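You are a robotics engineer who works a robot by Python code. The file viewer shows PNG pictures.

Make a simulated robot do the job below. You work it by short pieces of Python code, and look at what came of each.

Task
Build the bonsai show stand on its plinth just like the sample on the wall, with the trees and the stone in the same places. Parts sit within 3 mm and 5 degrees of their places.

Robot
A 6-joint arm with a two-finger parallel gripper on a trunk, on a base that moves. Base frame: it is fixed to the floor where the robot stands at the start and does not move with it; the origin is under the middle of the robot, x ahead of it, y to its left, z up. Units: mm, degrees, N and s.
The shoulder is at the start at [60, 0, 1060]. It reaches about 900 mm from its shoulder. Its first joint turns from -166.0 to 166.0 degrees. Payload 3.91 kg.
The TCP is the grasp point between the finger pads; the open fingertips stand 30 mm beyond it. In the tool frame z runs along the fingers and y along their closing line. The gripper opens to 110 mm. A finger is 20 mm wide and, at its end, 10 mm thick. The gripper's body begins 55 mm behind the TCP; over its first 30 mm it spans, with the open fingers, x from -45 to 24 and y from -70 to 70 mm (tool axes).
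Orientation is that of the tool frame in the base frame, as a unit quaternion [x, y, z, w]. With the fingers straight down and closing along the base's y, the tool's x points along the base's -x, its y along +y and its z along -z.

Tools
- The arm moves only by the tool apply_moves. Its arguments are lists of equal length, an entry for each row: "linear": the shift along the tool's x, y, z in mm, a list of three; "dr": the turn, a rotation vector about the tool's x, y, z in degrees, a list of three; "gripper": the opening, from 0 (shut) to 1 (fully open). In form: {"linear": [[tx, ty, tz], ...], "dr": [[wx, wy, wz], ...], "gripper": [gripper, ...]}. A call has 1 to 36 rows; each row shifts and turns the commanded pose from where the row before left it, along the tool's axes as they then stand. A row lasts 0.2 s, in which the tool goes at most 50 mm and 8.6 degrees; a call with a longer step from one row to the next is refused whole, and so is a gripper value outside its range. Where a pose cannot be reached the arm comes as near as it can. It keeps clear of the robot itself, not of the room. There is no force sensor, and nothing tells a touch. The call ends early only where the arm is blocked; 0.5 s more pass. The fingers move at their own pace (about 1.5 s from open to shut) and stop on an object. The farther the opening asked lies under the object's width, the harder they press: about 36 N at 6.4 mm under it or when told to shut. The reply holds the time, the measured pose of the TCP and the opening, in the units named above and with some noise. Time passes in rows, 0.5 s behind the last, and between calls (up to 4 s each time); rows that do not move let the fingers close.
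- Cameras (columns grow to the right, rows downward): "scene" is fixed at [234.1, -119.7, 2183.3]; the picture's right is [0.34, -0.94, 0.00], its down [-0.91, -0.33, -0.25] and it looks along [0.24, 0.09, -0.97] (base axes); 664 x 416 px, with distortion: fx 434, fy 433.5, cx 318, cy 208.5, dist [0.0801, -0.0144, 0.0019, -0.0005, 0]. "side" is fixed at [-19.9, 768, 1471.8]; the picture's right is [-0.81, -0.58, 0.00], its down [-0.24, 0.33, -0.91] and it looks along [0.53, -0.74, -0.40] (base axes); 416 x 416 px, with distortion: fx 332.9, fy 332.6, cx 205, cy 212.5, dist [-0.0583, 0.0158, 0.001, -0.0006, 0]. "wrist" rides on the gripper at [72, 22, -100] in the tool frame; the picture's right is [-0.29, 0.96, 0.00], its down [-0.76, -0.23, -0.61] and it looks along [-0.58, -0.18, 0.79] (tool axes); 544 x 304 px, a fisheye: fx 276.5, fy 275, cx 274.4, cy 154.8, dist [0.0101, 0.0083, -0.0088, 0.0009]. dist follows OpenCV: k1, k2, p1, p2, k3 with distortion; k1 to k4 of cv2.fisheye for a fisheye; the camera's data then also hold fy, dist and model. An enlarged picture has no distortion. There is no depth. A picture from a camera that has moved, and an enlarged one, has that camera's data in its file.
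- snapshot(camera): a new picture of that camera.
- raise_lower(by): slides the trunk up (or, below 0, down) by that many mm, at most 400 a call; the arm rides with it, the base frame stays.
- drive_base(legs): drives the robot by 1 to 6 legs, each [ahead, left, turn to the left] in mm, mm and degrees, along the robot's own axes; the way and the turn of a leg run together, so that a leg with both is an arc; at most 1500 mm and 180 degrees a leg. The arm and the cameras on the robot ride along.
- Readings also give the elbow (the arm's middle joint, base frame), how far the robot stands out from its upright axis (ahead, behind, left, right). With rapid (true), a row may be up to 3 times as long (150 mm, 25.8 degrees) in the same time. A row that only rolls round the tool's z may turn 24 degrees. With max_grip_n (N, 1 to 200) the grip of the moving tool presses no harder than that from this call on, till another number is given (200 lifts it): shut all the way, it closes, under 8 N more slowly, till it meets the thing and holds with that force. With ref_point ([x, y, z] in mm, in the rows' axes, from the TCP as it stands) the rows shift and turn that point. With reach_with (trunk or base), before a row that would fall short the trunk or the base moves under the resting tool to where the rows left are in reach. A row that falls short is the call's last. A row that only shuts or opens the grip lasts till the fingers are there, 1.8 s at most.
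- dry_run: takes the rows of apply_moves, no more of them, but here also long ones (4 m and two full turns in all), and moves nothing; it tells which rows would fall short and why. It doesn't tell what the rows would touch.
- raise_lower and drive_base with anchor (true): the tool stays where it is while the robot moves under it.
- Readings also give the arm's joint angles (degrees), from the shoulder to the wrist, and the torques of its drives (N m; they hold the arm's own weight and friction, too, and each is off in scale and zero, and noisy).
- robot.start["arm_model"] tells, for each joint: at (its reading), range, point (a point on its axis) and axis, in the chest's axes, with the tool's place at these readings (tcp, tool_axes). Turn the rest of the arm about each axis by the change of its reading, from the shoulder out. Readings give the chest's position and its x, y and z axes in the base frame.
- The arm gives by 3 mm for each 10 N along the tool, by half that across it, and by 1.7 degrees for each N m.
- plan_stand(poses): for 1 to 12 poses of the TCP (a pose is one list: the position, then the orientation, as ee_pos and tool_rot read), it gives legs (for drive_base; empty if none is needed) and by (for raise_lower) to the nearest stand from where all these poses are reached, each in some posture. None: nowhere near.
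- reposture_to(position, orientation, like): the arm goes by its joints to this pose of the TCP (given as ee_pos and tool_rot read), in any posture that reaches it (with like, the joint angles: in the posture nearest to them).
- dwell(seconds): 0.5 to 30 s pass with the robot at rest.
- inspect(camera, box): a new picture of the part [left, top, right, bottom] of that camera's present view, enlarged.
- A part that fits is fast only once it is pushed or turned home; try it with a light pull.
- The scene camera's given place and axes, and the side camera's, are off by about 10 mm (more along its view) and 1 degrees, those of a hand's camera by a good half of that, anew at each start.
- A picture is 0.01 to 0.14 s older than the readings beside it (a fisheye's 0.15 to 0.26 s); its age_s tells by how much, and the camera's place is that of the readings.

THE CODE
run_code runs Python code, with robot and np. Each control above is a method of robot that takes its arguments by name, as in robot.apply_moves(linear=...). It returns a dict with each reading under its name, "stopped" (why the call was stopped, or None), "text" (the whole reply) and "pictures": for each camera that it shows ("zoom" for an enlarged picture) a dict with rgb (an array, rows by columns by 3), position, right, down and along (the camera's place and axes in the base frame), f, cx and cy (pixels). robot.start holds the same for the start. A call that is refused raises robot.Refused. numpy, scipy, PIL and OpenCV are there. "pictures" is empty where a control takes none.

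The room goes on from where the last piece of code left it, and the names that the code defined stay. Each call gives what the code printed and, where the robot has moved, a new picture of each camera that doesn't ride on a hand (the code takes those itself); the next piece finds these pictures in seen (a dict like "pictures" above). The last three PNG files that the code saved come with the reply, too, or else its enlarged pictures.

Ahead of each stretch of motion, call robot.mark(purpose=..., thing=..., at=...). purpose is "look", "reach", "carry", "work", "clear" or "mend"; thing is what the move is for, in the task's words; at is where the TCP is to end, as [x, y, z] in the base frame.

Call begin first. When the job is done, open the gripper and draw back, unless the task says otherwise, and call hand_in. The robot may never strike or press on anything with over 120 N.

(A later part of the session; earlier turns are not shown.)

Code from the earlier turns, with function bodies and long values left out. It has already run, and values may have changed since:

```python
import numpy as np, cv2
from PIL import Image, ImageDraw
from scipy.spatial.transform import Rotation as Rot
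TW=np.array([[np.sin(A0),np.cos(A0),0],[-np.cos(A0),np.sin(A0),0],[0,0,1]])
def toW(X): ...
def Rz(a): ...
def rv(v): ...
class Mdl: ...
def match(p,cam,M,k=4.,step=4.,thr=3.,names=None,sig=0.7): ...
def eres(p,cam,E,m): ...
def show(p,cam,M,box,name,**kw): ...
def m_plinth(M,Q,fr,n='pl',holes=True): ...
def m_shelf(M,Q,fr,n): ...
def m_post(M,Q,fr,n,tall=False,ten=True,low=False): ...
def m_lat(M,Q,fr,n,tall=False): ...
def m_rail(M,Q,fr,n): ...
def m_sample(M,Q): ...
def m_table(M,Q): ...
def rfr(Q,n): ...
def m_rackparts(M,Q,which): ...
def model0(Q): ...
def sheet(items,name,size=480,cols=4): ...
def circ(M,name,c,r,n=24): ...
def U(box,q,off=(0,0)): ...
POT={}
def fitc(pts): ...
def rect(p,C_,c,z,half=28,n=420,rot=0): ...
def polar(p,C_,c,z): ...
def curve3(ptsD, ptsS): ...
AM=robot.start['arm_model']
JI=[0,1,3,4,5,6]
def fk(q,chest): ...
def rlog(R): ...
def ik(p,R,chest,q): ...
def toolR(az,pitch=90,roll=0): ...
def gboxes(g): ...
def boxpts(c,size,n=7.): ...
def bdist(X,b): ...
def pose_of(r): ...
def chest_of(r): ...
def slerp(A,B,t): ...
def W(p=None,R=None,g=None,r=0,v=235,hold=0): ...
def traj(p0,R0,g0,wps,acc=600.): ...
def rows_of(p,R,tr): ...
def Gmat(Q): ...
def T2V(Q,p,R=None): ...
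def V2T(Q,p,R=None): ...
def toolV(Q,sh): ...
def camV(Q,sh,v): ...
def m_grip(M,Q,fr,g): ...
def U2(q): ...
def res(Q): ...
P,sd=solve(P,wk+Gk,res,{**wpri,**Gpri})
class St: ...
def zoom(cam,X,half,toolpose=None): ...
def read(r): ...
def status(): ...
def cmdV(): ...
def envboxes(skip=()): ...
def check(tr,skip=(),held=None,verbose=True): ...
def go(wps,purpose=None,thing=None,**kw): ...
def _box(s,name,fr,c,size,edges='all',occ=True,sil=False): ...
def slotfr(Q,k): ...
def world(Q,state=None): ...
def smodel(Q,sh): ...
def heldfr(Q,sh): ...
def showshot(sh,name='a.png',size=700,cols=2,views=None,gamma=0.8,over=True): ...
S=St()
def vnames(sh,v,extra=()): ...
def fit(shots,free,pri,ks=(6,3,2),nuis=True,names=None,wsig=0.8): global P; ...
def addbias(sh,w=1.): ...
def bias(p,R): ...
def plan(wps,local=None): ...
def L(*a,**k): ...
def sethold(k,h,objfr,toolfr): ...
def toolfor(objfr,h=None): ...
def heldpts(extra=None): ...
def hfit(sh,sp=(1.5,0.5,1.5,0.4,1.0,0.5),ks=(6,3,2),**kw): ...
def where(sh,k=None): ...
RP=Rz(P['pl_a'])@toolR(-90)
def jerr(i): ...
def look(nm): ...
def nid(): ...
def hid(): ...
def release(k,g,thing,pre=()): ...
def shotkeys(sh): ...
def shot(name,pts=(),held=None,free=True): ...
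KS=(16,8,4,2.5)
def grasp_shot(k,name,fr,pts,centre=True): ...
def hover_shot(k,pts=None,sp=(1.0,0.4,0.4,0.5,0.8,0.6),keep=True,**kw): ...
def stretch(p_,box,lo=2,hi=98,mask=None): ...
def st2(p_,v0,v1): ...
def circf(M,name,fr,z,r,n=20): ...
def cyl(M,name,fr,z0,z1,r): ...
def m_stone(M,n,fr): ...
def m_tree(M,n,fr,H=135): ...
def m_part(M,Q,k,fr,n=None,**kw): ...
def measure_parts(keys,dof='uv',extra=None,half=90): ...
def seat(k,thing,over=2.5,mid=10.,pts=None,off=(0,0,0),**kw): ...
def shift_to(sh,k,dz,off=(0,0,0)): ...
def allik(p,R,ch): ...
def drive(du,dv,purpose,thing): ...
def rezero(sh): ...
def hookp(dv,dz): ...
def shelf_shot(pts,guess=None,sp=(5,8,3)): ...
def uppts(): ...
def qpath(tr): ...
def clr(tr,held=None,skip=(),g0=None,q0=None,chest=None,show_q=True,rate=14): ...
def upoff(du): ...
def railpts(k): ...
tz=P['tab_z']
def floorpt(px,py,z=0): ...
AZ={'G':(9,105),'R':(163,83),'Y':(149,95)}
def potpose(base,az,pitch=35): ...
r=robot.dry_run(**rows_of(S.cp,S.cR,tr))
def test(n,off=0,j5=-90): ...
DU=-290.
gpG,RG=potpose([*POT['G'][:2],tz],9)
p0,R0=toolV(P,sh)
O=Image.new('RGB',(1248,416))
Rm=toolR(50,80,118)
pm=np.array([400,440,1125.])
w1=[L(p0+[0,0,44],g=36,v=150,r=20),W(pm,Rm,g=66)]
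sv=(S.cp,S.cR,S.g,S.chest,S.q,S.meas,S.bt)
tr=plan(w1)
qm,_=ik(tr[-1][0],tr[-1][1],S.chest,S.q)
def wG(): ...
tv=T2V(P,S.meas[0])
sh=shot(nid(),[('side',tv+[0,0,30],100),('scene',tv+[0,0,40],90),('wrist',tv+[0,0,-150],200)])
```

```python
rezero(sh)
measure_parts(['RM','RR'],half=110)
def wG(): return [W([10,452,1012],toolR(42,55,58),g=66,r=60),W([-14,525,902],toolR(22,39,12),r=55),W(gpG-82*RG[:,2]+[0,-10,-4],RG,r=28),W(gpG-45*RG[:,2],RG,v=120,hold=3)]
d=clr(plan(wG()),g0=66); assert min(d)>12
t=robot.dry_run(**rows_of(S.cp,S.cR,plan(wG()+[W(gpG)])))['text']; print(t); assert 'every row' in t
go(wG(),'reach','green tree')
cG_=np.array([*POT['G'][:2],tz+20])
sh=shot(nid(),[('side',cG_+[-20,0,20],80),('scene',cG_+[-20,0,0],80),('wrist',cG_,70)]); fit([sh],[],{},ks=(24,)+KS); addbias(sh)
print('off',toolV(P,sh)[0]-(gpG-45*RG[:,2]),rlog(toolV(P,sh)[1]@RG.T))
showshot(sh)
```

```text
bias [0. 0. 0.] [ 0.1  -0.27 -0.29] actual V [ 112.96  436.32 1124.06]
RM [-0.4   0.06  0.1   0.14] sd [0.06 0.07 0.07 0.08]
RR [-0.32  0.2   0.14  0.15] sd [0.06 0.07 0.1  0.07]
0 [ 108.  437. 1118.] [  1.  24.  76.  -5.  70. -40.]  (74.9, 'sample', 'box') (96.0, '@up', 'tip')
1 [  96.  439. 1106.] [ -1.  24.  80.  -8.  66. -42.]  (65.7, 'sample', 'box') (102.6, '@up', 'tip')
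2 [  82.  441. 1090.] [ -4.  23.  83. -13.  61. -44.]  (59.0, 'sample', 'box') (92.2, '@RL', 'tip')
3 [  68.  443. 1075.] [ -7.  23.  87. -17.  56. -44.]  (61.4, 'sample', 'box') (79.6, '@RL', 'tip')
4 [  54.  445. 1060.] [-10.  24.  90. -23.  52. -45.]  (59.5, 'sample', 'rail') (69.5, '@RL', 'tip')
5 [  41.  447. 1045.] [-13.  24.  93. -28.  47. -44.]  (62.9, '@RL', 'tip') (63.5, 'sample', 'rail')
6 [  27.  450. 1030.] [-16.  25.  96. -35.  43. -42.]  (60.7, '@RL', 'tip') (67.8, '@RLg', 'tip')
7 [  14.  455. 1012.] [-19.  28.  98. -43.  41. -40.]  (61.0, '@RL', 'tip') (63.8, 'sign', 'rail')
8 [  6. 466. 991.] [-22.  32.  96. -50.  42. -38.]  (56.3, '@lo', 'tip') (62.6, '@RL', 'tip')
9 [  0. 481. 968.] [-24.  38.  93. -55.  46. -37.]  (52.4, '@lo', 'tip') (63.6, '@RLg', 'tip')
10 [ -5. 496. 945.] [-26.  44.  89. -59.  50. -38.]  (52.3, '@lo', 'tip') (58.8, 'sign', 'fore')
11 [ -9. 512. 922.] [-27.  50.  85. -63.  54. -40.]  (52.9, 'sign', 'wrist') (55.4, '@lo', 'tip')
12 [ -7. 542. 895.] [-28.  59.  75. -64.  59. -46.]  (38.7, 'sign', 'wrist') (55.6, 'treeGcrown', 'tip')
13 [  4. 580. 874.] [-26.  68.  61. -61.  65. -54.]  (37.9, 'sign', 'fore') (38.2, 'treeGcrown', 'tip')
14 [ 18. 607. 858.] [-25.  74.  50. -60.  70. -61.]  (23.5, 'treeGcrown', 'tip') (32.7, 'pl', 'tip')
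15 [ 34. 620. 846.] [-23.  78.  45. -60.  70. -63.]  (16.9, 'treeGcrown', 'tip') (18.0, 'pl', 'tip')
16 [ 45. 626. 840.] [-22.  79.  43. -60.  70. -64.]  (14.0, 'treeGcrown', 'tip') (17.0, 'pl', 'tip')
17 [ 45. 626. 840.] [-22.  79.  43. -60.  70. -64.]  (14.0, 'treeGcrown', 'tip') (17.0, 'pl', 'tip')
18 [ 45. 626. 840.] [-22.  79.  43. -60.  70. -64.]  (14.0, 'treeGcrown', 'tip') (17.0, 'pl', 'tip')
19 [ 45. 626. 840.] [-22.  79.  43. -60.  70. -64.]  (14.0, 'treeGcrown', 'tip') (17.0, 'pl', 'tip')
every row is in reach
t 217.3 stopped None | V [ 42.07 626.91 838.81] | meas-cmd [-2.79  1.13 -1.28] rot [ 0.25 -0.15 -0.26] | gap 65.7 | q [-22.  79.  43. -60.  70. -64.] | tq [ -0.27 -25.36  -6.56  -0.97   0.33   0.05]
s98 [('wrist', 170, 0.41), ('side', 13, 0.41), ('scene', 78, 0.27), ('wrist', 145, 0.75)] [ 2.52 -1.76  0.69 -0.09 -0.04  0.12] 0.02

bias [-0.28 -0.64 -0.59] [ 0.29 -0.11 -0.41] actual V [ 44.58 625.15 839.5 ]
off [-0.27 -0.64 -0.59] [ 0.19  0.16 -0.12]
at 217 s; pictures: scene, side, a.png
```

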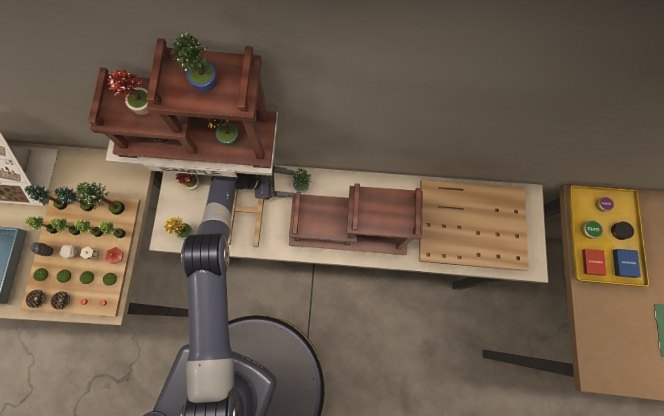

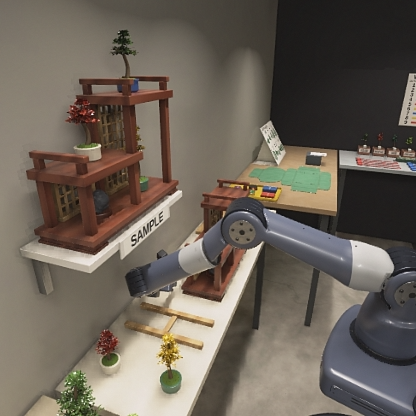

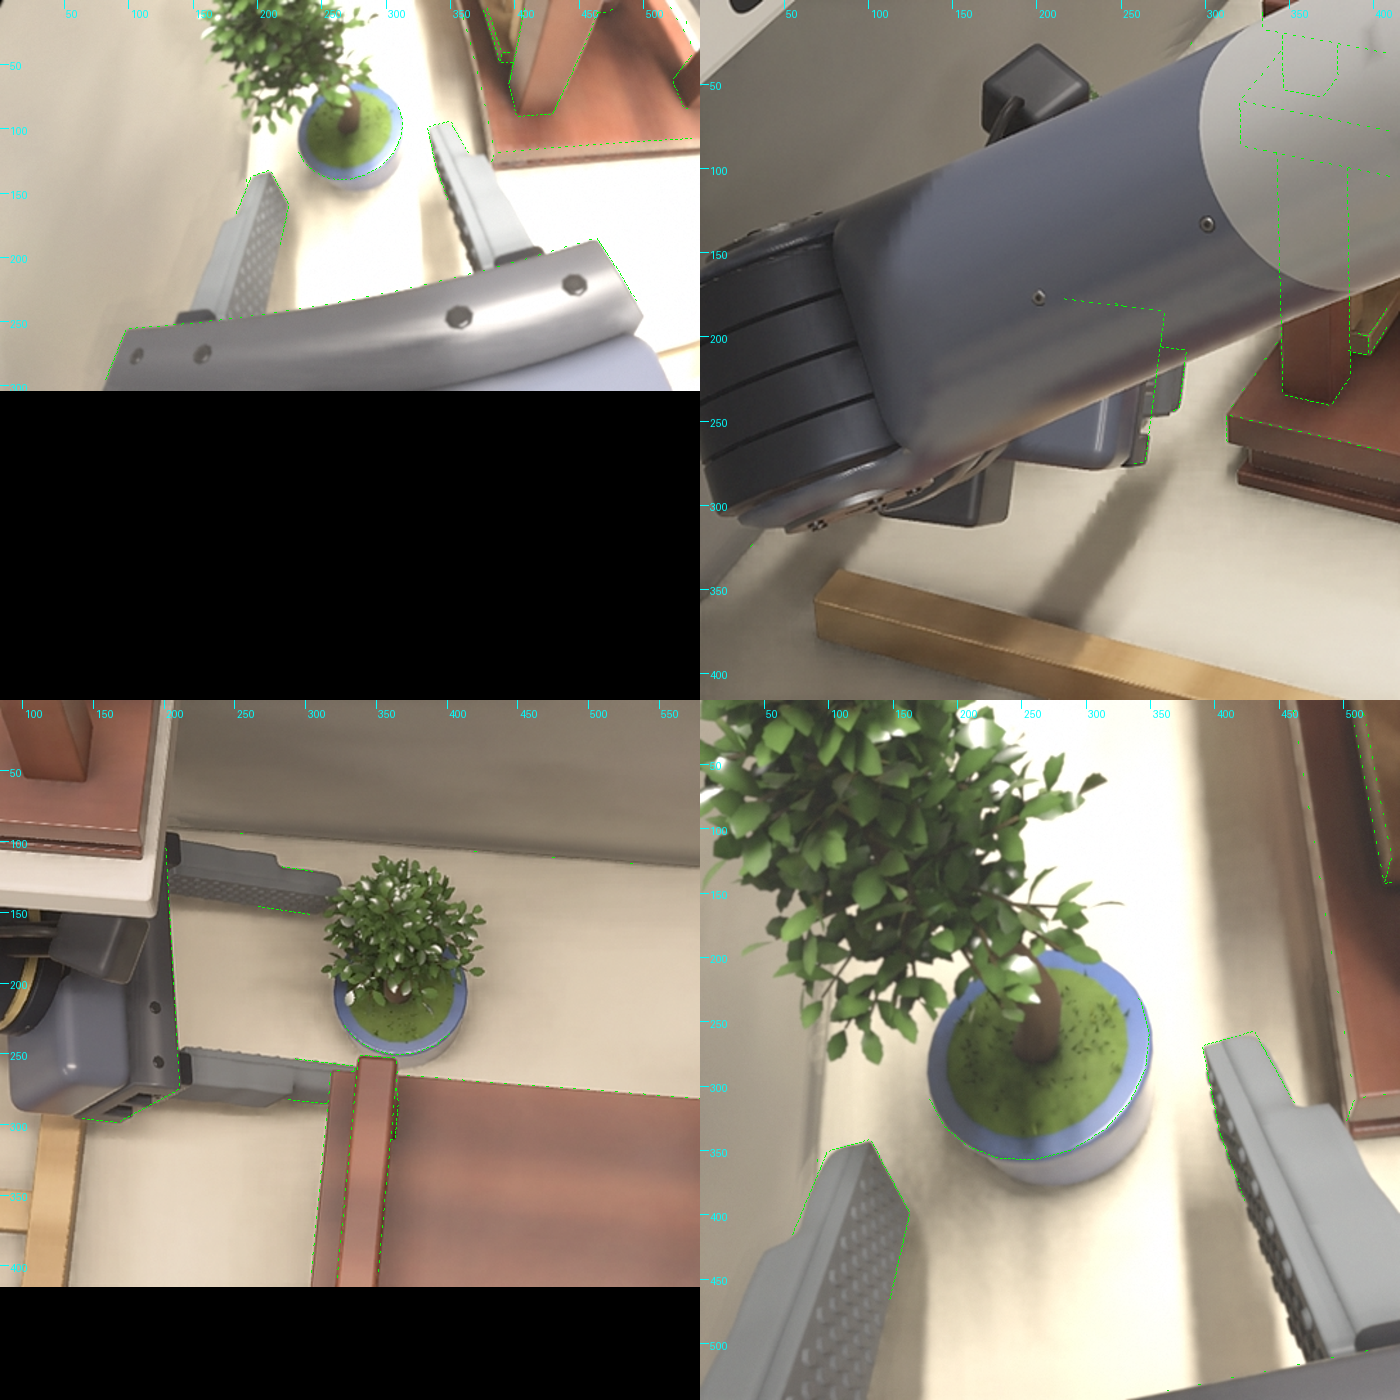

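```python
go([L(gpG+[0,0,0.5],RG,v=80,hold=1),W(g=0),W(hold=1)],'reach','green tree')
frG=(np.array([*POT['G'][:2],tz]),Rz(-96-0.3))
sh=grasp_shot('G','G',frG,[('side',cG_+[-20,0,20],80),('scene',cG_+[-20,0,0],80),('wrist',cG_,70)])
showshot(sh,views=[0,2,3],cols=3,size=560)
```

```text
t 219.6 stopped None | V [ 80.88 633.17 815.2 ] | meas-cmd [-0.65  0.99 -0.18] rot [ 0.17 -0.25 -0.38] | gap 50.6 | q [-19.  83.  40. -62.  68. -65.] | tq [ -0.43 -24.71  -6.43  -0.78   0.3    0.  ]
s99 [('wrist', 156, 0.5), ('side', 16, 0.42), ('scene', 63, 0.21), ('wrist', 94, 1.02)] [ 1.52 -1.63  0.33  0.03  0.06  0.08] 0.02

bias [ 0.87 -0.65  0.15] [ 0.26 -0.3  -0.41] actual V [ 82.41 631.54 815.52]
in hand [-18.95  -0.22  26.77]
at 220 s; pictures: scene, side, a.png
```

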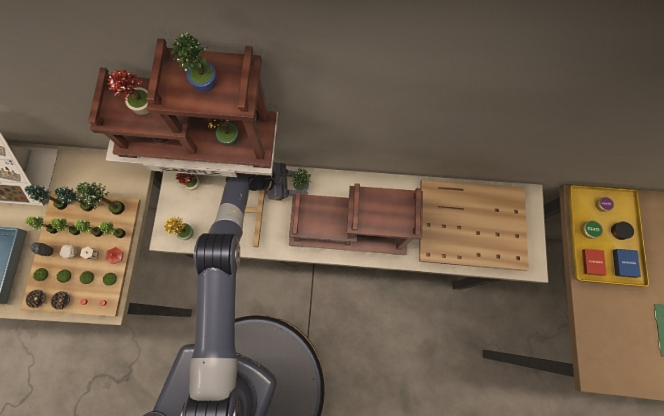

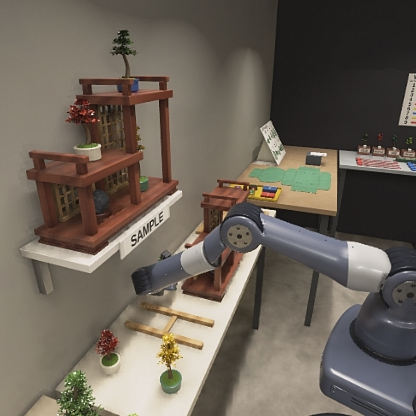

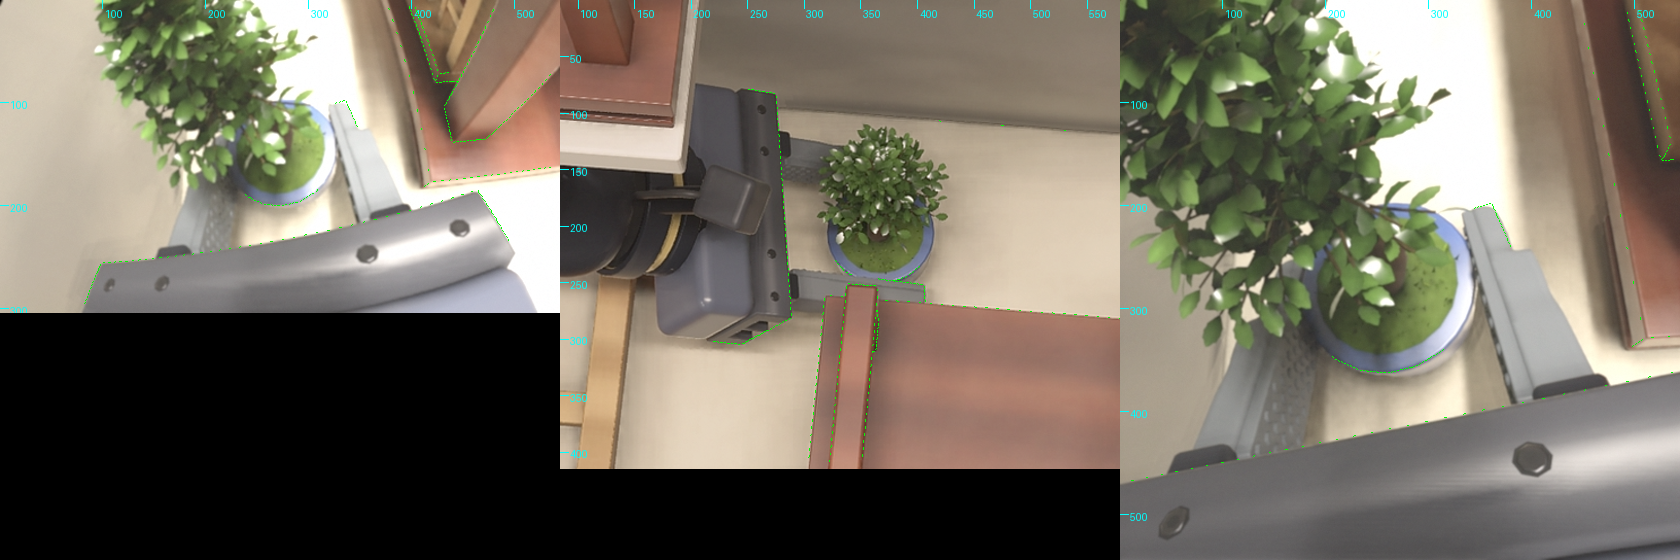

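```python
def treepose(base,az,n):  # tool pose for the held tree with its foot at base and the hand's azimuth az
    return toolfor((np.array(base,float),Rz(az-AZ[n][1]-0.3)))
def heldtree():
    k,h=S.held; fr=(np.array([P[h+'_%d'%i] for i in range(3)]),rv([P[h+'_%d'%i] for i in(3,4,5)])@S.hR[h]); pts=[]
    for z,r in[(0,23),(4,25),(15,25),(28,26),(68,40),(80,42),(95,38),(110,30),(135,20)]:
        a=np.radians(np.arange(0,360,15)); pts.append(np.stack([r*np.cos(a),r*np.sin(a),z+0*a],1))
    return fr[0]+np.vstack(pts)@fr[1].T
g0=toolV(P,sh)[0]; oG=slotfr(P,'G')[0]
A_=treepose([95,392,1092],38,'G'); B_=treepose(oG+[0,-22,48],105,'G')
w=[L(g0+[-3,0,26],v=110,r=18),W(*treepose([8,612,845],12,'G'),r=55),W(*treepose([2,450,895],22,'G'),r=70),W(*treepose([25,392,1030],31,'G'),r=60),W(*A_,hold=1)]
tr=plan(w); d=clr(tr,held=(heldtree(),50.6))
qA=S.q.copy()
for p,R,g in tr: qA,_=ik(p,R,S.chest,qA)
qB=[q for q in allik(*V2T(P,*B_),S.chest) if q[3]<0][0]; print(qA.round(0),qB.round(0))
jt=[fk(qA+(qB-qA)*t,S.chest)[:2]+(0,) for t in np.linspace(0,1,15)]
d=clr(jt,held=(heldtree(),50.6),q0=qA,show_q=False)
print('tilt',[round(float(np.degrees(np.arccos((R@S.hR[S.held[1]])[2,2])))) for p,R,g in jt])
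```

```text
0 [ 79. 632. 831.] [-19.  81.  41. -61.  68. -66.]  (15.4, 'tab', 'held') (23.4, 'pl', 'fin')
1 [ 60. 627. 849.] [-21.  78.  44. -61.  68. -65.]  (27.9, '@lo', 'held') (27.9, 'pl', 'tip')
2 [ 21. 615. 866.] [-25.  74.  49. -61.  69. -63.]  (28.4, '@lo', 'held') (31.0, 'sign', 'fore')
3 [ -3. 582. 884.] [-27.  67.  61. -62.  67. -59.]  (31.7, '@lo', 'held') (34.9, 'sign', 'fore')
4 [ -6. 539. 898.] [-29.  60.  74. -66.  64. -53.]  (33.9, '@lo', 'held') (43.0, '@RLg', 'held')
5 [ -7. 495. 912.] [-30.  54.  86. -69.  61. -48.]  (39.0, '@lo', 'held') (44.4, '@RL', 'held')
6 [ -6. 457. 936.] [-31.  46.  96. -72.  59. -46.]  (42.4, '@lo', 'tip') (46.2, '@RL', 'held')
7 [ -1. 428. 971.] [-31.  38. 103. -73.  57. -47.]  (46.0, '@lo', 'held') (55.0, '@RL', 'held')
8 [   6.  408. 1012.] [-30.  29. 108. -73.  56. -53.]  (56.7, '@RL', 'held') (63.5, '@RLg', 'held')
9 [  21.  394. 1053.] [-28.  21. 111. -72.  54. -60.]  (74.6, '@RL', 'held') (85.9, '@RLg', 'held')
10 [  48.  387. 1089.] [-23.  13. 112. -71.  50. -70.]  (99.3, '@RL', 'held') (108.0, 'sample', 'held')
11 [  75.  386. 1113.] [-17.   9. 112. -69.  45. -80.]  (113.4, 'sample', 'held') (120.7, '@RL', 'held')
12 [  86.  386. 1123.] [-15.   8. 111. -68.  43. -84.]  (116.4, 'sample', 'held') (130.0, '@RL', 'held')
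13 [  86.  386. 1123.] [-15.   8. 111. -68.  43. -84.]  (116.4, 'sample', 'held') (130.0, '@RL', 'held')
[-15.   8. 111. -68.  43. -84.] [  38.   42.   62. -122.  -65.  -90.]
0 [  86.  386. 1123.]   (116.4, 'sample', 'held') (130.0, '@RL', 'held')
1 [  98.  421. 1134.]   (91.3, 'sample', 'held') (115.9, '@RM', 'tip')
2 [ 112.  452. 1146.]   (74.3, 'sample', 'fin') (105.7, '@RM', 'tip')
3 [ 127.  480. 1156.]   (65.0, 'sample', 'fin') (96.5, '@RM', 'tip')
4 [ 143.  503. 1165.]   (60.8, 'sample', 'rail') (89.2, '@RM', 'tip')
5 [ 160.  522. 1173.]   (65.3, 'sample', 'rail') (83.8, '@RM', 'tip')
6 [ 178.  536. 1177.]   (77.2, 'sample', 'rail') (80.3, '@RM', 'tip')
7 [ 196.  545. 1180.]   (75.3, '@RM', 'held') (85.6, '@RMg', 'held')
8 [ 215.  549. 1179.]   (69.2, '@RM', 'held') (80.1, '@RMg', 'held')
9 [ 235.  549. 1176.]   (63.1, '@RM', 'held') (74.3, '@RMg', 'held')
10 [ 256.  543. 1170.]   (56.6, '@RM', 'held') (67.9, '@RMg', 'held')
11 [ 277.  531. 1162.]   (48.9, '@RM', 'held') (61.2, '@RMg', 'held')
12 [ 298.  514. 1152.]   (42.0, '@RM', 'held') (54.1, '@RMg', 'held')
13 [ 319.  492. 1140.]   (38.6, '@RM', 'tip') (57.7, '@RMg', 'held')
14 [ 339.  465. 1128.]   (43.3, '@RM', 'tip') (46.8, '@RR', 'tip')
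code116:17: RuntimeWarning: invalid value encountered in arccos
  print('tilt',[round(float(np.degrees(np.arccos((R@S.hR[S.held[1]])[2,2])))) for p,R,g in jt])
Traceback (most recent call last):
  File "code116", line 17, in <module>
    print('tilt',[round(float(np.degrees(np.arccos((R@S.hR[S.held[1]])[2,2])))) for p,R,g in jt])
                  ~~~~~^^^^^^^^^^^^^^^^^^^^^^^^^^^^^^^^^^^^^^^^^^^^^^^^^^^^^^^^
ValueError: cannot convert float NaN to integer
at 220 s; pictures: none, as the robot has not moved
```

```python
A_=treepose([160,385,1098],36,'G')
w=[L(g0+[-3,0,26],v=110,r=18),W(*treepose([6,612,843],12,'G'),r=55),W(*treepose([2,450,895],21,'G'),r=70),W(*treepose([40,392,1035],29,'G'),r=70),W(*A_)]
tr=plan(w); d=clr(tr,held=(heldtree(),50.6))
qA=S.q.copy()
for p,R,g in tr: qA,_=ik(p,R,S.chest,qA)
jt=[fk(qA+(qB-qA)*t,S.chest)[:2]+(0,) for t in np.linspace(0,1,12)]
d=clr(jt,held=(heldtree(),50.6),q0=qA,show_q=False)
print('tilt',[round(float(np.degrees(np.arccos(min(1,(Gmat(P)[0]@R@S.hR[S.held[1]])[2,2]))))) for p,R,g in jt])
print(robot.dry_run(**rows_of(S.cp,S.cR,tr))['text'])
print(toW(V2T(P,B_[0])), S.last['ee_pos'], S.last['tool_rot'], Rot.from_matrix(TW@S.cR).as_quat())
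```

```text
0 [ 79. 632. 831.] [-19.  81.  41. -61.  68. -66.]  (15.4, 'tab', 'held') (23.4, 'pl', 'fin')
1 [ 60. 627. 849.] [-21.  78.  44. -61.  68. -65.]  (27.7, 'pl', 'tip') (27.9, '@lo', 'held')
2 [ 20. 615. 865.] [-25.  74.  49. -61.  70. -63.]  (29.3, '@lo', 'held') (32.0, 'sign', 'fore')
3 [ -4. 582. 883.] [-28.  68.  60. -62.  68. -58.]  (33.1, '@lo', 'held') (35.7, 'sign', 'fore')
4 [ -7. 539. 897.] [-29.  60.  74. -65.  64. -53.]  (35.0, '@lo', 'held') (44.1, '@RLg', 'held')
5 [ -7. 495. 912.] [-30.  54.  85. -68.  61. -48.]  (39.2, '@lo', 'held') (44.9, '@RL', 'held')
6 [ -4. 457. 936.] [-31.  46.  95. -71.  59. -46.]  (41.5, '@lo', 'tip') (44.8, '@RL', 'held')
7 [  4. 429. 971.] [-30.  38. 103. -72.  58. -47.]  (41.6, '@lo', 'held') (50.3, '@RL', 'held')
8 [  15.  410. 1012.] [-29.  30. 107. -72.  57. -53.]  (48.6, '@RL', 'held') (55.6, '@RLg', 'held')
9 [  35.  396. 1050.] [-26.  22. 110. -72.  55. -60.]  (65.9, '@RL', 'held') (77.6, '@RLg', 'held')
10 [  66.  386. 1082.] [-20.  15. 112. -72.  50. -69.]  (90.7, '@RL', 'held') (103.2, '@RLg', 'held')
11 [ 105.  382. 1105.] [-13.  11. 112. -71.  44. -78.]  (111.1, '@up', 'held') (113.9, '@RL', 'held')
12 [ 138.  380. 1122.] [ -6.   9. 110. -69.  38. -87.]  (90.8, '@up', 'held') (91.2, '@RM', 'held')
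13 [ 151.  379. 1129.] [ -3.   8. 110. -67.  35. -91.]  (82.0, '@RM', 'held') (85.0, '@up', 'held')
0 [ 151.  379. 1129.]   (82.0, '@RM', 'held') (85.0, '@up', 'held')
1 [ 168.  419. 1145.]   (61.7, '@RM', 'held') (69.2, '@RMg', 'held')
2 [ 184.  453. 1159.]   (59.5, '@RM', 'tip') (69.7, '@RMg', 'tip')
3 [ 201.  481. 1171.]   (64.8, '@RM', 'held') (78.5, '@RMg', 'held')
4 [ 217.  503. 1180.]   (69.3, '@RM', 'held') (86.3, '@RMg', 'held')
5 [ 233.  519. 1184.]   (71.5, '@RM', 'held') (86.6, '@RMg', 'held')
6 [ 249.  528. 1184.]   (70.7, '@RM', 'held') (83.5, '@RMg', 'held')
7 [ 266.  530. 1180.]   (66.3, '@RM', 'held') (78.6, '@RMg', 'held')
8 [ 284.  525. 1171.]   (58.8, '@RM', 'held') (71.1, '@RMg', 'held')
9 [ 302.  512. 1159.]   (50.5, '@RM', 'held') (62.8, '@RMg', 'held')
10 [ 321.  492. 1144.]   (43.2, '@RM', 'tip') (62.1, '@RMg', 'held')
11 [ 339.  465. 1128.]   (43.3, '@RM', 'tip') (46.8, '@RR', 'tip')
tilt [0, 4, 8, 10, 12, 13, 13, 12, 11, 8, 4, 0]
every row is in reach
[ 538.73 -203.74 1122.54] [631.0, 90.4, 809.8] [0.746, -0.478, 0.389, 0.251] [ 0.75 -0.48  0.39  0.25]
at 220 s; pictures: scene, side
```

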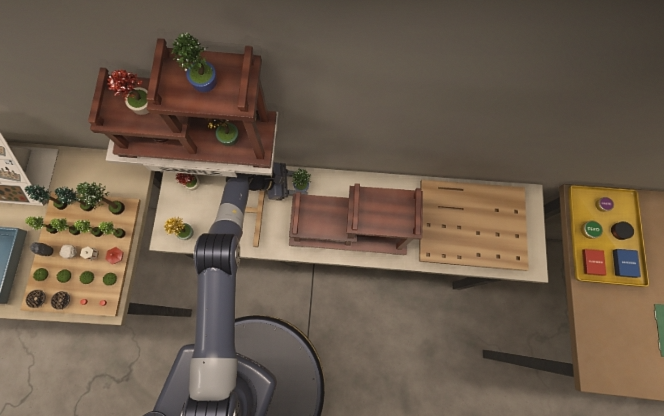

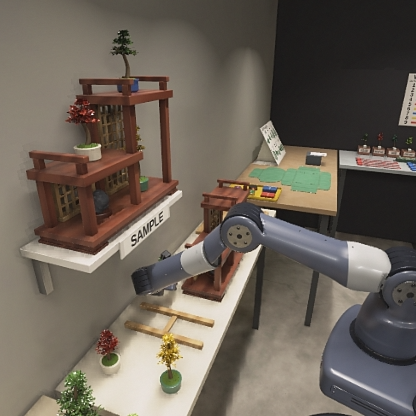

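```python
go(w,'carry','green tree')
S.w=robot.snapshot(camera='wrist')['pictures']['wrist']
tv=T2V(P,S.meas[0])
sh=shot(nid(),[('side',tv+[0,0,30],100),('scene',tv+[0,0,40],90),('wrist',tv+[10,5,0],60)],S.held); showshot(sh)
```

```text
t 223.6 stopped None | V [ 147.49  379.12 1129.79] | meas-cmd [-3.03  0.18  0.93] rot [-0.08 -0.08 -0.26] | gap 50.6 | q [ -4.   8. 110. -67.  36. -90.] | tq [-0.52 -8.6  -8.3  -0.74  0.04  0.09]
at 224 s; pictures: scene, side, a.png
```

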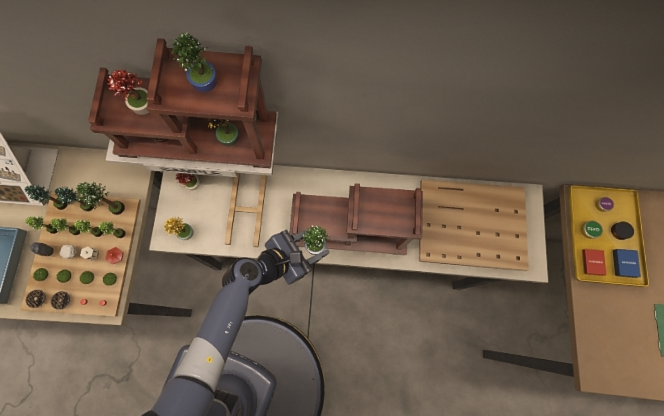

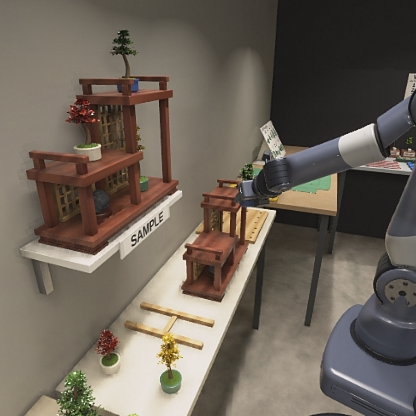

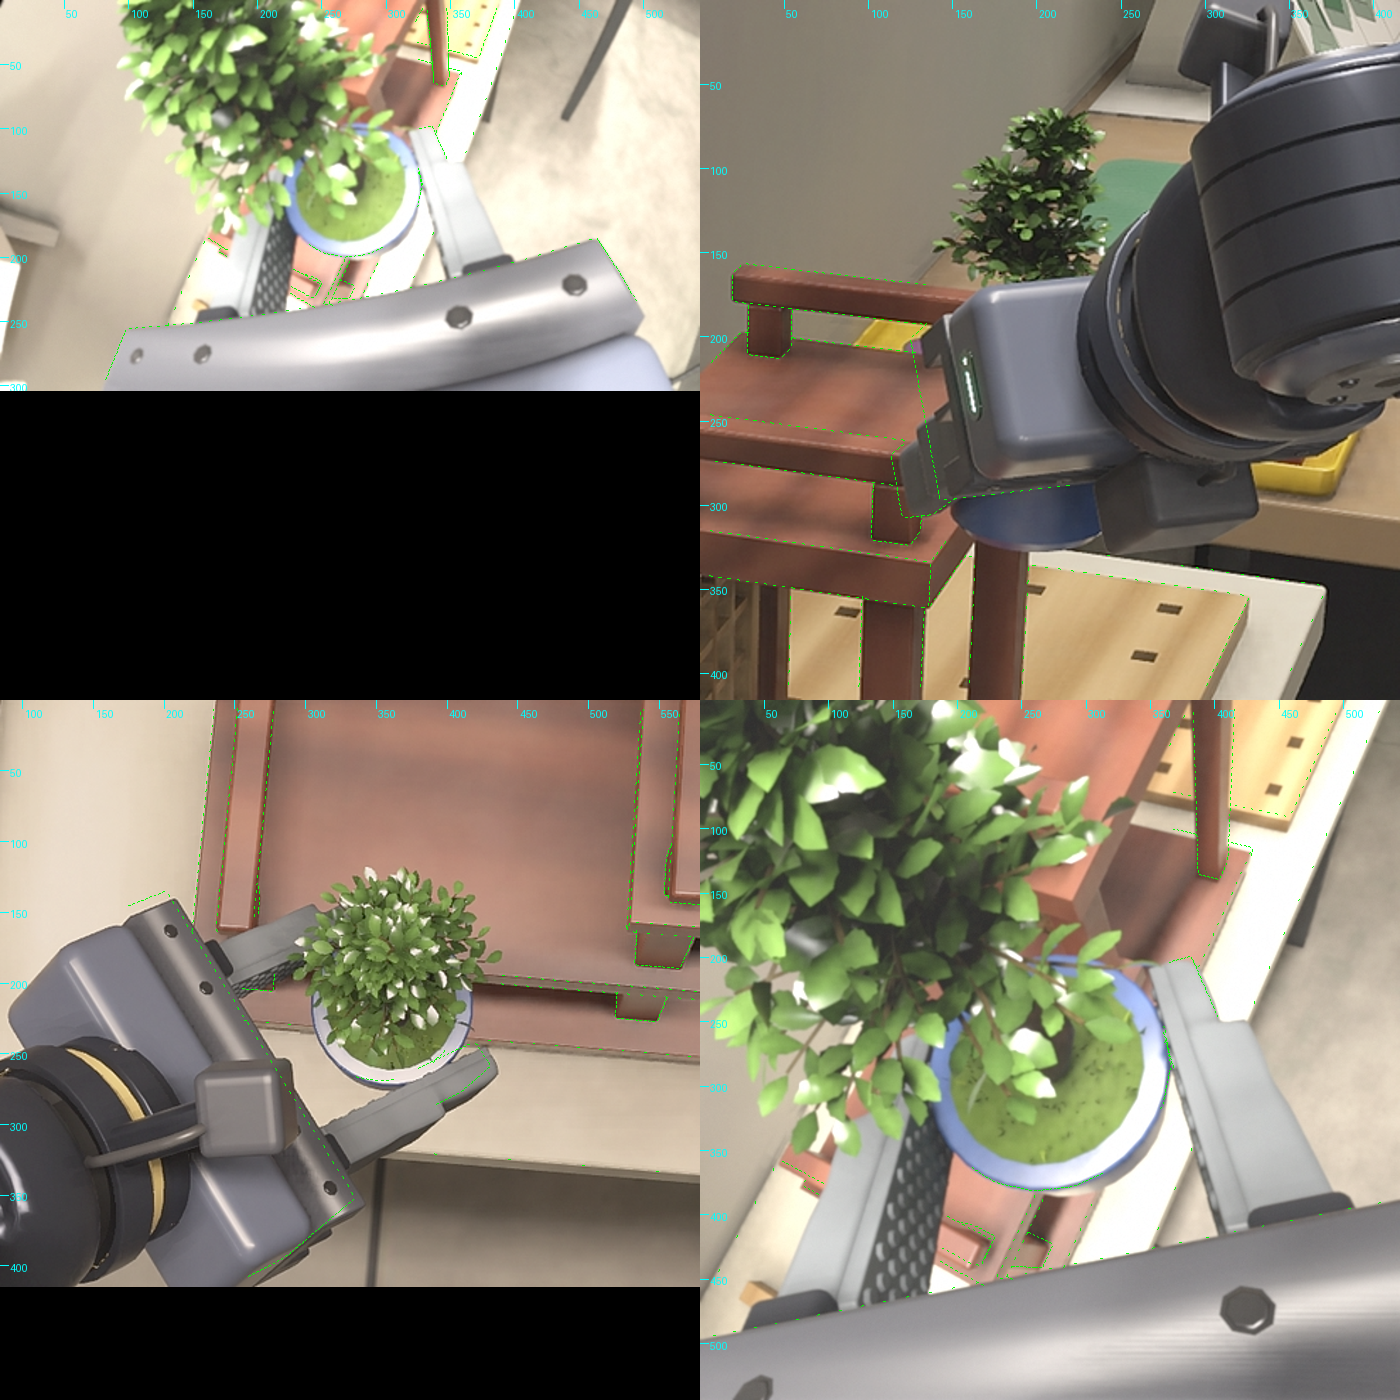

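```python
B_=treepose(oG+[0,-12,46],105,'G'); pB,RB=V2T(P,*B_)
qB=[q for q in allik(pB,RB,S.chest) if q[3]<0][0]; like=np.zeros(7); like[JI]=qB
pos=[float(x) for x in toW(pB-[2.0,-1,0])]
robot.mark(purpose='carry',thing='green tree',at=[round(x,1) for x in pos])
r=robot.reposture_to(position=pos,orientation=[float(x) for x in Rot.from_matrix(TW@RB).as_quat()],like=[float(x) for x in like])
print(r['text']); S.cp,S.cR=pB,RB; read(r); status()
sh=shot(nid(),[('side',oG+[0,-10,60],90),('scene',oG+[0,-10,50],80),('wrist',oG+[0,-10,50],70)],S.held); showshot(sh)
```

```text
Traceback (most recent call last):
  File "code119", line 5, in <module>
    r=robot.reposture_to(position=pos,orientation=[float(x) for x in Rot.from_matrix(TW@RB).as_quat()],like=[float(x) for x in like])
Refused: it found no way there; nothing moved
at 224 s; pictures: scene, side
```

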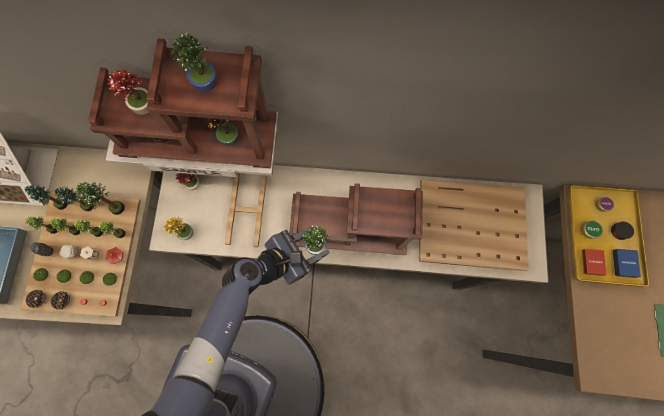

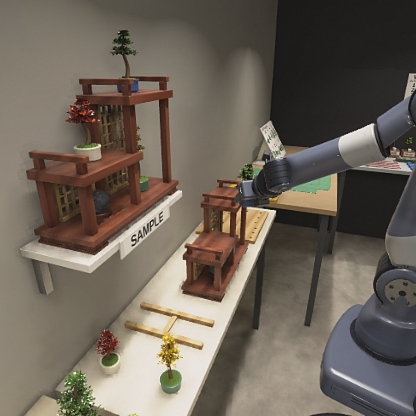

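```python
quat=[float(x) for x in Rot.from_matrix(TW@RB).as_quat()]
print(pos,quat,like.round(1)); print(S.last['text']); print(AM['range'])
print(robot.plan_stand(poses=[pos+quat])['text'])
print(robot.dry_run(**rows_of(S.cp,S.cR,[(pB,RB,0)]))['text'])
print(robot.reposture_to.__doc__)
```

```text
[548.7811841162544, -198.84790361718143, 1120.5482837248164] [0.854655536137321, 0.23433221652007702, 0.4470346368964239, -0.1217060403821372] [  36.8   42.8    0.    60.9 -122.3  -63.9  -89.1]
clock: 223.6
ee_pos: [404.1, -42.1, 1124.3]
tool_rot: [0.839, -0.289, 0.435, 0.152]
finger_gap: 50.6
joint angles: [-3.8, 7.9, 0.0, 109.8, -67.4, 36.1, -90.3]
joint torques: [-0.52, -8.6, -0.28, -8.3, -0.74, 0.04, 0.09]
elbow: [-8.8, 45.4, 1426.8]
joints allow a turn about the tool's z of: [260.0, -80.0]
trunk travel left (down, up): [-500.0, 90.0]
robot x, y, heading: [-89.6, 43.7, -0.7]
stands out: [541.0, 296.0, 296.0, 296.0]
chest position: [-91.1, 41.8, 1059.2]
chest axes: [[1.0, -0.0054, -0.0003], [0.0054, 1.0, -0.0004], [0.0003, 0.0004, 1.0]]
[[-164.0, 164.0], [-84.0, 118.0], [0.0, 0.0], [2.0, 152.0], [-164.0, 164.0], [-115.0, 115.0], [-172.0, 172.0]]
legs: [[0.0, -75.0, 0.0]]
by: 0.0
would fall short: row 1 (row 1: joint 6 at its end (1 is at the shoulder); short by 142.0 mm and 47.0 degrees; another posture of the arm reaches the last pose; with reach_with the robot looks for a place from which the rows are in reach)
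None
at 224 s; pictures: scene, side
```

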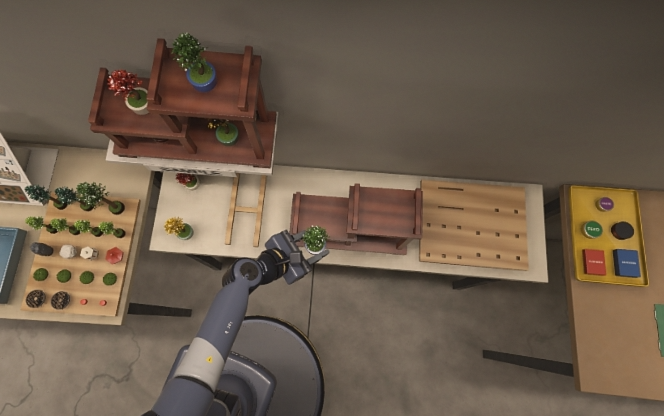

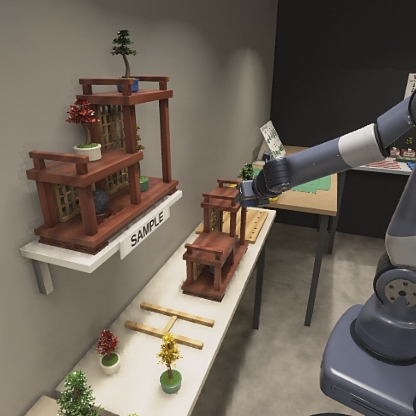

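```python
def repost(p,R,q,thing):
    like=np.zeros(7); like[JI]=q; pos=[float(x) for x in toW(p-[2.0,-1,0])]
    robot.mark(purpose='carry',thing=thing,at=[round(x,1) for x in pos])
    try: r=robot.reposture_to(position=pos,orientation=[float(x) for x in Rot.from_matrix(TW@R).as_quat()],like=[float(x) for x in like])
    except robot.Refused as e: print('refused',T2V(P,p).round(0),np.round(q),e); return False
    print(r['text']); S.cp,S.cR=p,R; read(r); status(); return True
ok=False
for off,az in[([0,-25,80],105),([-15,-45,100],100)]:
    pB,RB=V2T(P,*treepose(oG+off,az,'G')); qB=[q for q in allik(pB,RB,S.chest) if q[3]<0][0]
    jt=[fk(S.q+(qB-S.q)*t,S.chest)[:2]+(0,) for t in np.linspace(0,1,6)]
    d=clr(jt,held=(heldtree(),50.6),show_q=False); assert min(d)>35
    ok=repost(pB,RB,qB,'green tree')
    if ok: break
```

```text
0 [ 149.  378. 1129.]   (83.7, '@RM', 'held') (86.3, '@up', 'held')
1 [ 186.  462. 1170.]   (68.5, '@RM', 'tip') (79.0, '@RMg', 'tip')
2 [ 221.  514. 1199.]   (86.9, '@RM', 'held') (101.7, '@RMg', 'held')
3 [ 256.  533. 1206.]   (91.9, '@RM', 'held') (103.6, '@RMg', 'held')
4 [ 296.  516. 1190.]   (79.3, '@RM', 'held') (92.1, '@RMg', 'held')
5 [ 339.  462. 1160.]   (65.5, '@RM', 'tip') (67.8, '@RR', 'tip')
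refused [ 339.  462. 1160.] [  38.   40.   60. -124.  -67.  -86.] it found no way there; nothing moved
0 [ 149.  378. 1129.]   (83.7, '@RM', 'held') (86.3, '@up', 'held')
1 [ 185.  451. 1170.]   (69.0, '@RM', 'tip') (79.2, '@RMg', 'held')
2 [ 218.  495. 1201.]   (89.7, '@RM', 'held') (106.2, '@RMg', 'held')
3 [ 250.  510. 1212.]   (98.5, '@RM', 'held') (114.6, '@RMg', 'held')
4 [ 285.  492. 1203.]   (90.8, '@RM', 'held') (106.6, '@RMg', 'held')
5 [ 323.  442. 1180.]   (77.0, '@RM', 'held') (87.0, '@RMg', 'held')
refused [ 323.  442. 1180.] [  38.   33.   67. -124.  -63.  -84.] it found no way there; nothing moved
at 224 s; pictures: scene, side
```

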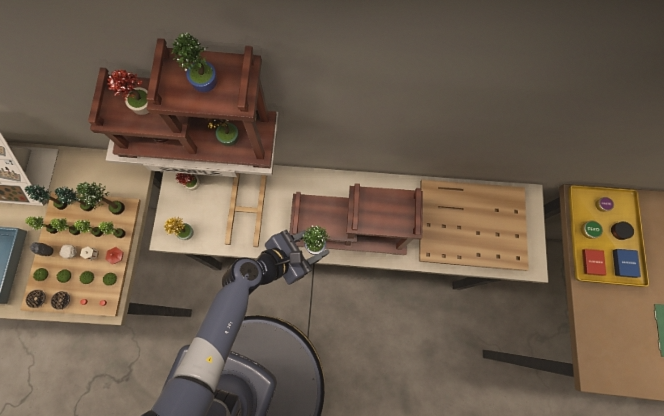

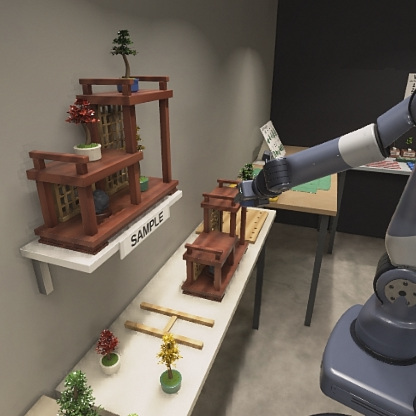

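```python
def ps(p,R):
    return robot.plan_stand(poses=[[float(x) for x in toW(p)]+[float(x) for x in Rot.from_matrix(TW@R).as_quat()]])['text'].replace('\n',' ')
print('now',ps(S.cp,S.cR)); print('Gpick',ps(*V2T(P,gpG,RG)))
for off,az in[([0,-12,46],105),([0,-25,80],105),([-15,-45,100],100),([-60,-60,100],90),([-100,-80,100],80),([0,0,20],30),([0,0,20],80)]:
    print(off,az,ps(*V2T(P,*treepose(oG+off,az,'G'))))
for n in 'RY':
    for base,az in(([*POT[n][:2],tz],AZ[n][0]),(slotfr(P,n)[0],AZ[n][1])): print(n,az,ps(*V2T(P,*potpose(base,az))))
```

```text
now legs: [] by: 0.0
Gpick legs: [[75.0, 75.0, 0.0]] by: 0.0
[0, -12, 46] 105 legs: [[0.0, -75.0, 0.0]] by: 0.0
[0, -25, 80] 105 legs: [[0.0, -75.0, 0.0]] by: 0.0
[-15, -45, 100] 100 legs: [] by: 0.0
[-60, -60, 100] 90 legs: [] by: 0.0
[-100, -80, 100] 80 legs: [] by: 0.0
[0, 0, 20] 30 legs: [] by: 0.0
[0, 0, 20] 80 legs: [] by: 0.0
R 163 legs: [[75.0, 0.0, 0.0]] by: 0.0
R 83 legs: [] by: 0.0
Y 149 legs: [] by: 0.0
Y 95 legs: [] by: 0.0
at 224 s; pictures: scene, side
```

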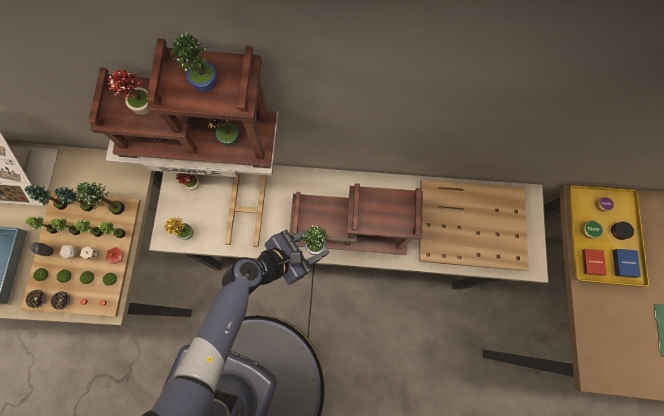

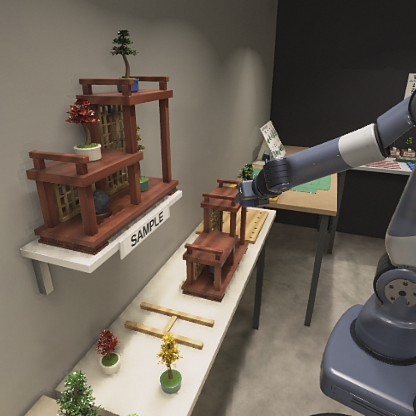

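```python
for base,az in[([290,410,1135],92),([230,385,1125],78)]:
    pB,RB=V2T(P,*treepose(base,az,'G')); qB=[q for q in allik(pB,RB,S.chest) if q[3]<0][0]
    jt=[fk(S.q+(qB-S.q)*t,S.chest)[:2]+(0,) for t in np.linspace(0,1,6)]
    d=clr(jt,held=(heldtree(),50.6),show_q=False); assert min(d)>35
    print('tilt',[round(float(np.degrees(np.arccos(min(1,(Gmat(P)[0]@R@S.hR[S.held[1]])[2,2]))))) for p,R,g in jt])
    ok=repost(pB,RB,qB,'green tree')
    if ok: break
```

```text
0 [ 149.  378. 1129.]   (83.7, '@RM', 'held') (86.3, '@up', 'held')
1 [ 184.  428. 1159.]   (60.3, '@RM', 'held') (70.1, '@RMg', 'held')
2 [ 215.  456. 1181.]   (71.3, '@RM', 'held') (82.2, '@RMg', 'held')
3 [ 241.  461. 1190.]   (76.4, '@RM', 'held') (87.5, '@RMg', 'held')
4 [ 266.  443. 1183.]   (69.9, '@RM', 'held') (81.4, '@RMg', 'held')
5 [ 290.  399. 1166.]   (56.2, '@RM', 'held') (68.4, '@RMg', 'held')
tilt [0, 7, 11, 11, 8, 0]
refused [ 290.  399. 1166.] [  38.   23.   84. -121.  -53.  -86.] it found no way there; nothing moved
0 [ 149.  378. 1129.]   (83.7, '@RM', 'held') (86.3, '@up', 'held')
1 [ 176.  404. 1152.]   (62.9, '@RM', 'held') (72.9, '@RMg', 'held')
2 [ 196.  417. 1169.]   (65.1, '@RM', 'held') (76.5, '@RMg', 'held')
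3 [ 210.  417. 1175.]   (67.7, '@RM', 'held') (79.6, '@RMg', 'held')
4 [ 220.  403. 1170.]   (62.5, '@RM', 'held') (74.4, '@RMg', 'held')
5 [ 228.  374. 1156.]   (55.0, '@RM', 'held') (67.8, '@RMg', 'held')
tilt [0, 6, 10, 10, 6, 0]
refused [ 228.  374. 1156.] [  31.   10.  102. -120.  -33.  -77.] it found no way there; nothing moved
at 224 s; pictures: scene, side
```

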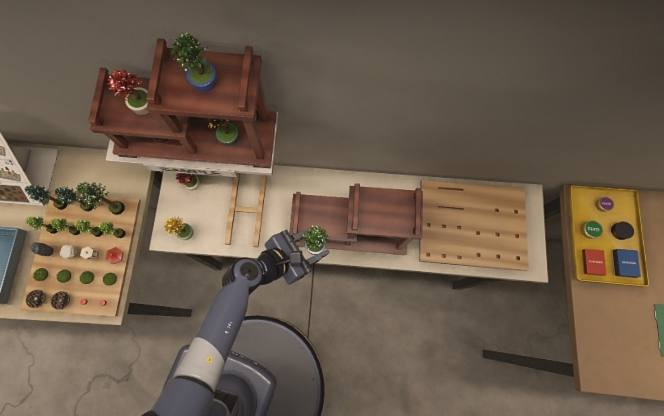

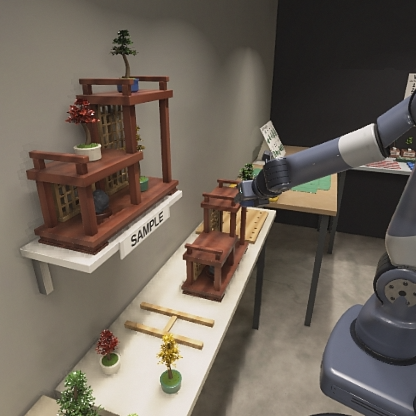

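```python
B_=treepose(oG+[0,-8,42],105,'G'); pB,RB=V2T(P,*B_); qB=[q for q in allik(pB,RB,S.chest) if q[3]<0][0]
qA,_=ik(S.cp,S.cR,S.chest,S.q)
def crosspath(off,n=15,phase=0.):
    ts=np.linspace(0,1,n+1)[1:]; ramp=0.18
    def ease(t):
        v=1/(1-ramp)
        return np.where(t<ramp,v*t*t/(2*ramp),np.where(t>1-ramp,1-v*(1-t)**2/(2*ramp),v*(t-ramp/2)))
    s=ease(ts); s=s+phase*np.sin(np.pi*s)/n; tc=qA[4]/(qA[4]-qB[4]); tr=[]; Q=[]
    for t in s:
        q=qA+(qB-qA)*t; q[1]-=5*np.sin(np.pi*t); q[2]+=10*np.sin(np.pi*t); Q.append(q)
        p,R,_,_,c=fk(q,S.chest); wgt=np.exp(-((t-tc)/0.25)**4)*min(1,t/0.1)
        R2=R@rv([0,off*wgt,0]); tr.append((c+R2@R.T@(p-c),R2,0))
    return tr,np.array(Q)
tr,Q=crosspath(0); print(Q.round(0)); rw=rows_of(S.cp,S.cR,tr); print(np.linalg.norm(rw['linear'],axis=1).round(0),np.linalg.norm(rw['dr'],axis=1).round(1))
d=clr(tr,held=(heldtree(),50.6),show_q=False)
print('tilt',[round(float(np.degrees(np.arccos(min(1,(Gmat(P)[0]@R@S.hR[S.held[1]])[2,2]))))) for p,R,g in tr])
for off in(-3,-2,-1.5,-1,-.7,-.4,-.2,0,.2,.4,.7,1,1.5,2):
    print(off,robot.dry_run(**rows_of(S.cp,S.cR,crosspath(off)[0]))['text'][:150])
```

```text
[[  -3.    8.  109.  -68.   34.  -90.]
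 [  -1.    9.  109.  -71.   30.  -90.]
 [   2.   11.  107.  -75.   22.  -90.]
 [   5.   12.  105.  -79.   14.  -90.]
 [   8.   14.  103.  -84.    6.  -90.]
 [  12.   17.  100.  -88.   -2.  -90.]
 [  15.   19.   97.  -93.  -10.  -90.]
 [  18.   22.   93.  -97.  -18.  -90.]
 [  21.   25.   88. -101.  -26.  -90.]
 [  25.   29.   83. -106.  -34.  -90.]
 [  28.   33.   77. -110.  -42.  -89.]
 [  31.   37.   71. -115.  -50.  -89.]
 [  34.   40.   65. -119.  -58.  -89.]
 [  36.   43.   62. -121.  -62.  -89.]
 [  36.   43.   61. -122.  -64.  -89.]]
[ 5. 14. 22. 22. 20. 19. 18. 17. 18. 19. 21. 25. 27. 18.  6.] [1.1 3.4 5.5 6.  6.  6.  6.  5.9 5.8 5.7 5.6 5.6 5.  3.  1. ]
0 [ 153.  383. 1130.]   (78.3, '@RM', 'held') (82.4, '@up', 'held')
1 [ 159.  396. 1133.]   (68.8, '@RM', 'held') (75.8, '@RMg', 'held')
2 [ 168.  415. 1138.]   (58.3, '@RM', 'held') (65.2, '@RMg', 'held')
3 [ 177.  434. 1142.]   (49.1, '@RM', 'tip') (59.0, '@RMg', 'tip')
4 [ 186.  452. 1145.]   (46.2, '@RM', 'tip') (56.1, '@RMg', 'tip')
5 [ 195.  468. 1148.]   (45.6, '@RM', 'tip') (57.8, '@RMg', 'held')
6 [ 206.  481. 1151.]   (43.9, '@RM', 'held') (59.4, '@RMg', 'held')
7 [ 219.  493. 1152.]   (41.7, '@RM', 'held') (59.5, '@RMg', 'held')
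8 [ 234.  502. 1152.]   (39.7, '@RM', 'held') (56.5, '@RMg', 'held')
9 [ 252.  507. 1150.]   (37.3, '@RM', 'held') (54.2, '@RMg', 'held')
10 [ 273.  507. 1146.]   (33.6, '@RM', 'held') (48.9, '@RMg', 'held')
11 [ 297.  502. 1139.]   (29.9, '@RM', 'held') (44.5, '@RMg', 'held')
12 [ 320.  492. 1131.]   (31.0, '@RM', 'tip') (50.3, '@up', 'held')
13 [ 335.  483. 1124.]   (37.3, '@RM', 'tip') (44.2, '@up', 'held')
14 [ 339.  479. 1122.]   (40.6, '@RM', 'tip') (42.0, '@up', 'held')
tilt [0, 2, 4, 6, 7, 8, 9, 9, 9, 8, 6, 5, 2, 1, 0]
-3 would fall short: row 6, 7, 8, 9, 10, 11, 12, 13, 14 (row 6: the arm can't take that pose from this posture; short by 7.0 mm and 2.0 degrees; another 
-2 would fall short: row 6, 7, 8, 9, 10, 11, 12, 13, 14 (row 6: the arm can't take that pose from this posture; short by 7.0 mm and 2.0 degrees; another 
-1.5 would fall short: row 6, 7, 8, 9, 10, 11, 12, 13, 14 (row 6: the arm can't take that pose from this posture; short by 7.0 mm and 2.0 degrees; another 
-1 every row is in reach
-0.7 every row is in reach
-0.4 every row is in reach
-0.2 every row is in reach
0 every row is in reach
0.2 every row is in reach
0.4 would fall short: row 6 (row 6: the arm can't take that pose from this posture; short by 6.0 mm and 2.0 degrees; another posture of the arm reaches th
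0.7 would fall short: row 6, 7, 8 (row 6: the arm can't take that pose from this posture; short by 7.0 mm and 2.0 degrees; another posture of the arm reac
1 would fall short: row 6, 7, 8, 9, 10, 11, 12, 13, 14, 15 (row 6: the arm can't take that pose from this posture; short by 7.0 mm and 2.0 degrees; anot
1.5 would fall short: row 6, 7, 8, 9, 10, 11, 12, 13, 14, 15 (row 6: the arm can't take that pose from this posture; short by 7.0 mm and 2.0 degrees; anot
2 would fall short: row 6, 7, 8, 9, 10, 11, 12, 13, 14, 15 (row 6: the arm can't take that pose from this posture; short by 7.0 mm and 2.0 degrees; anot
at 224 s; pictures: scene, side
```

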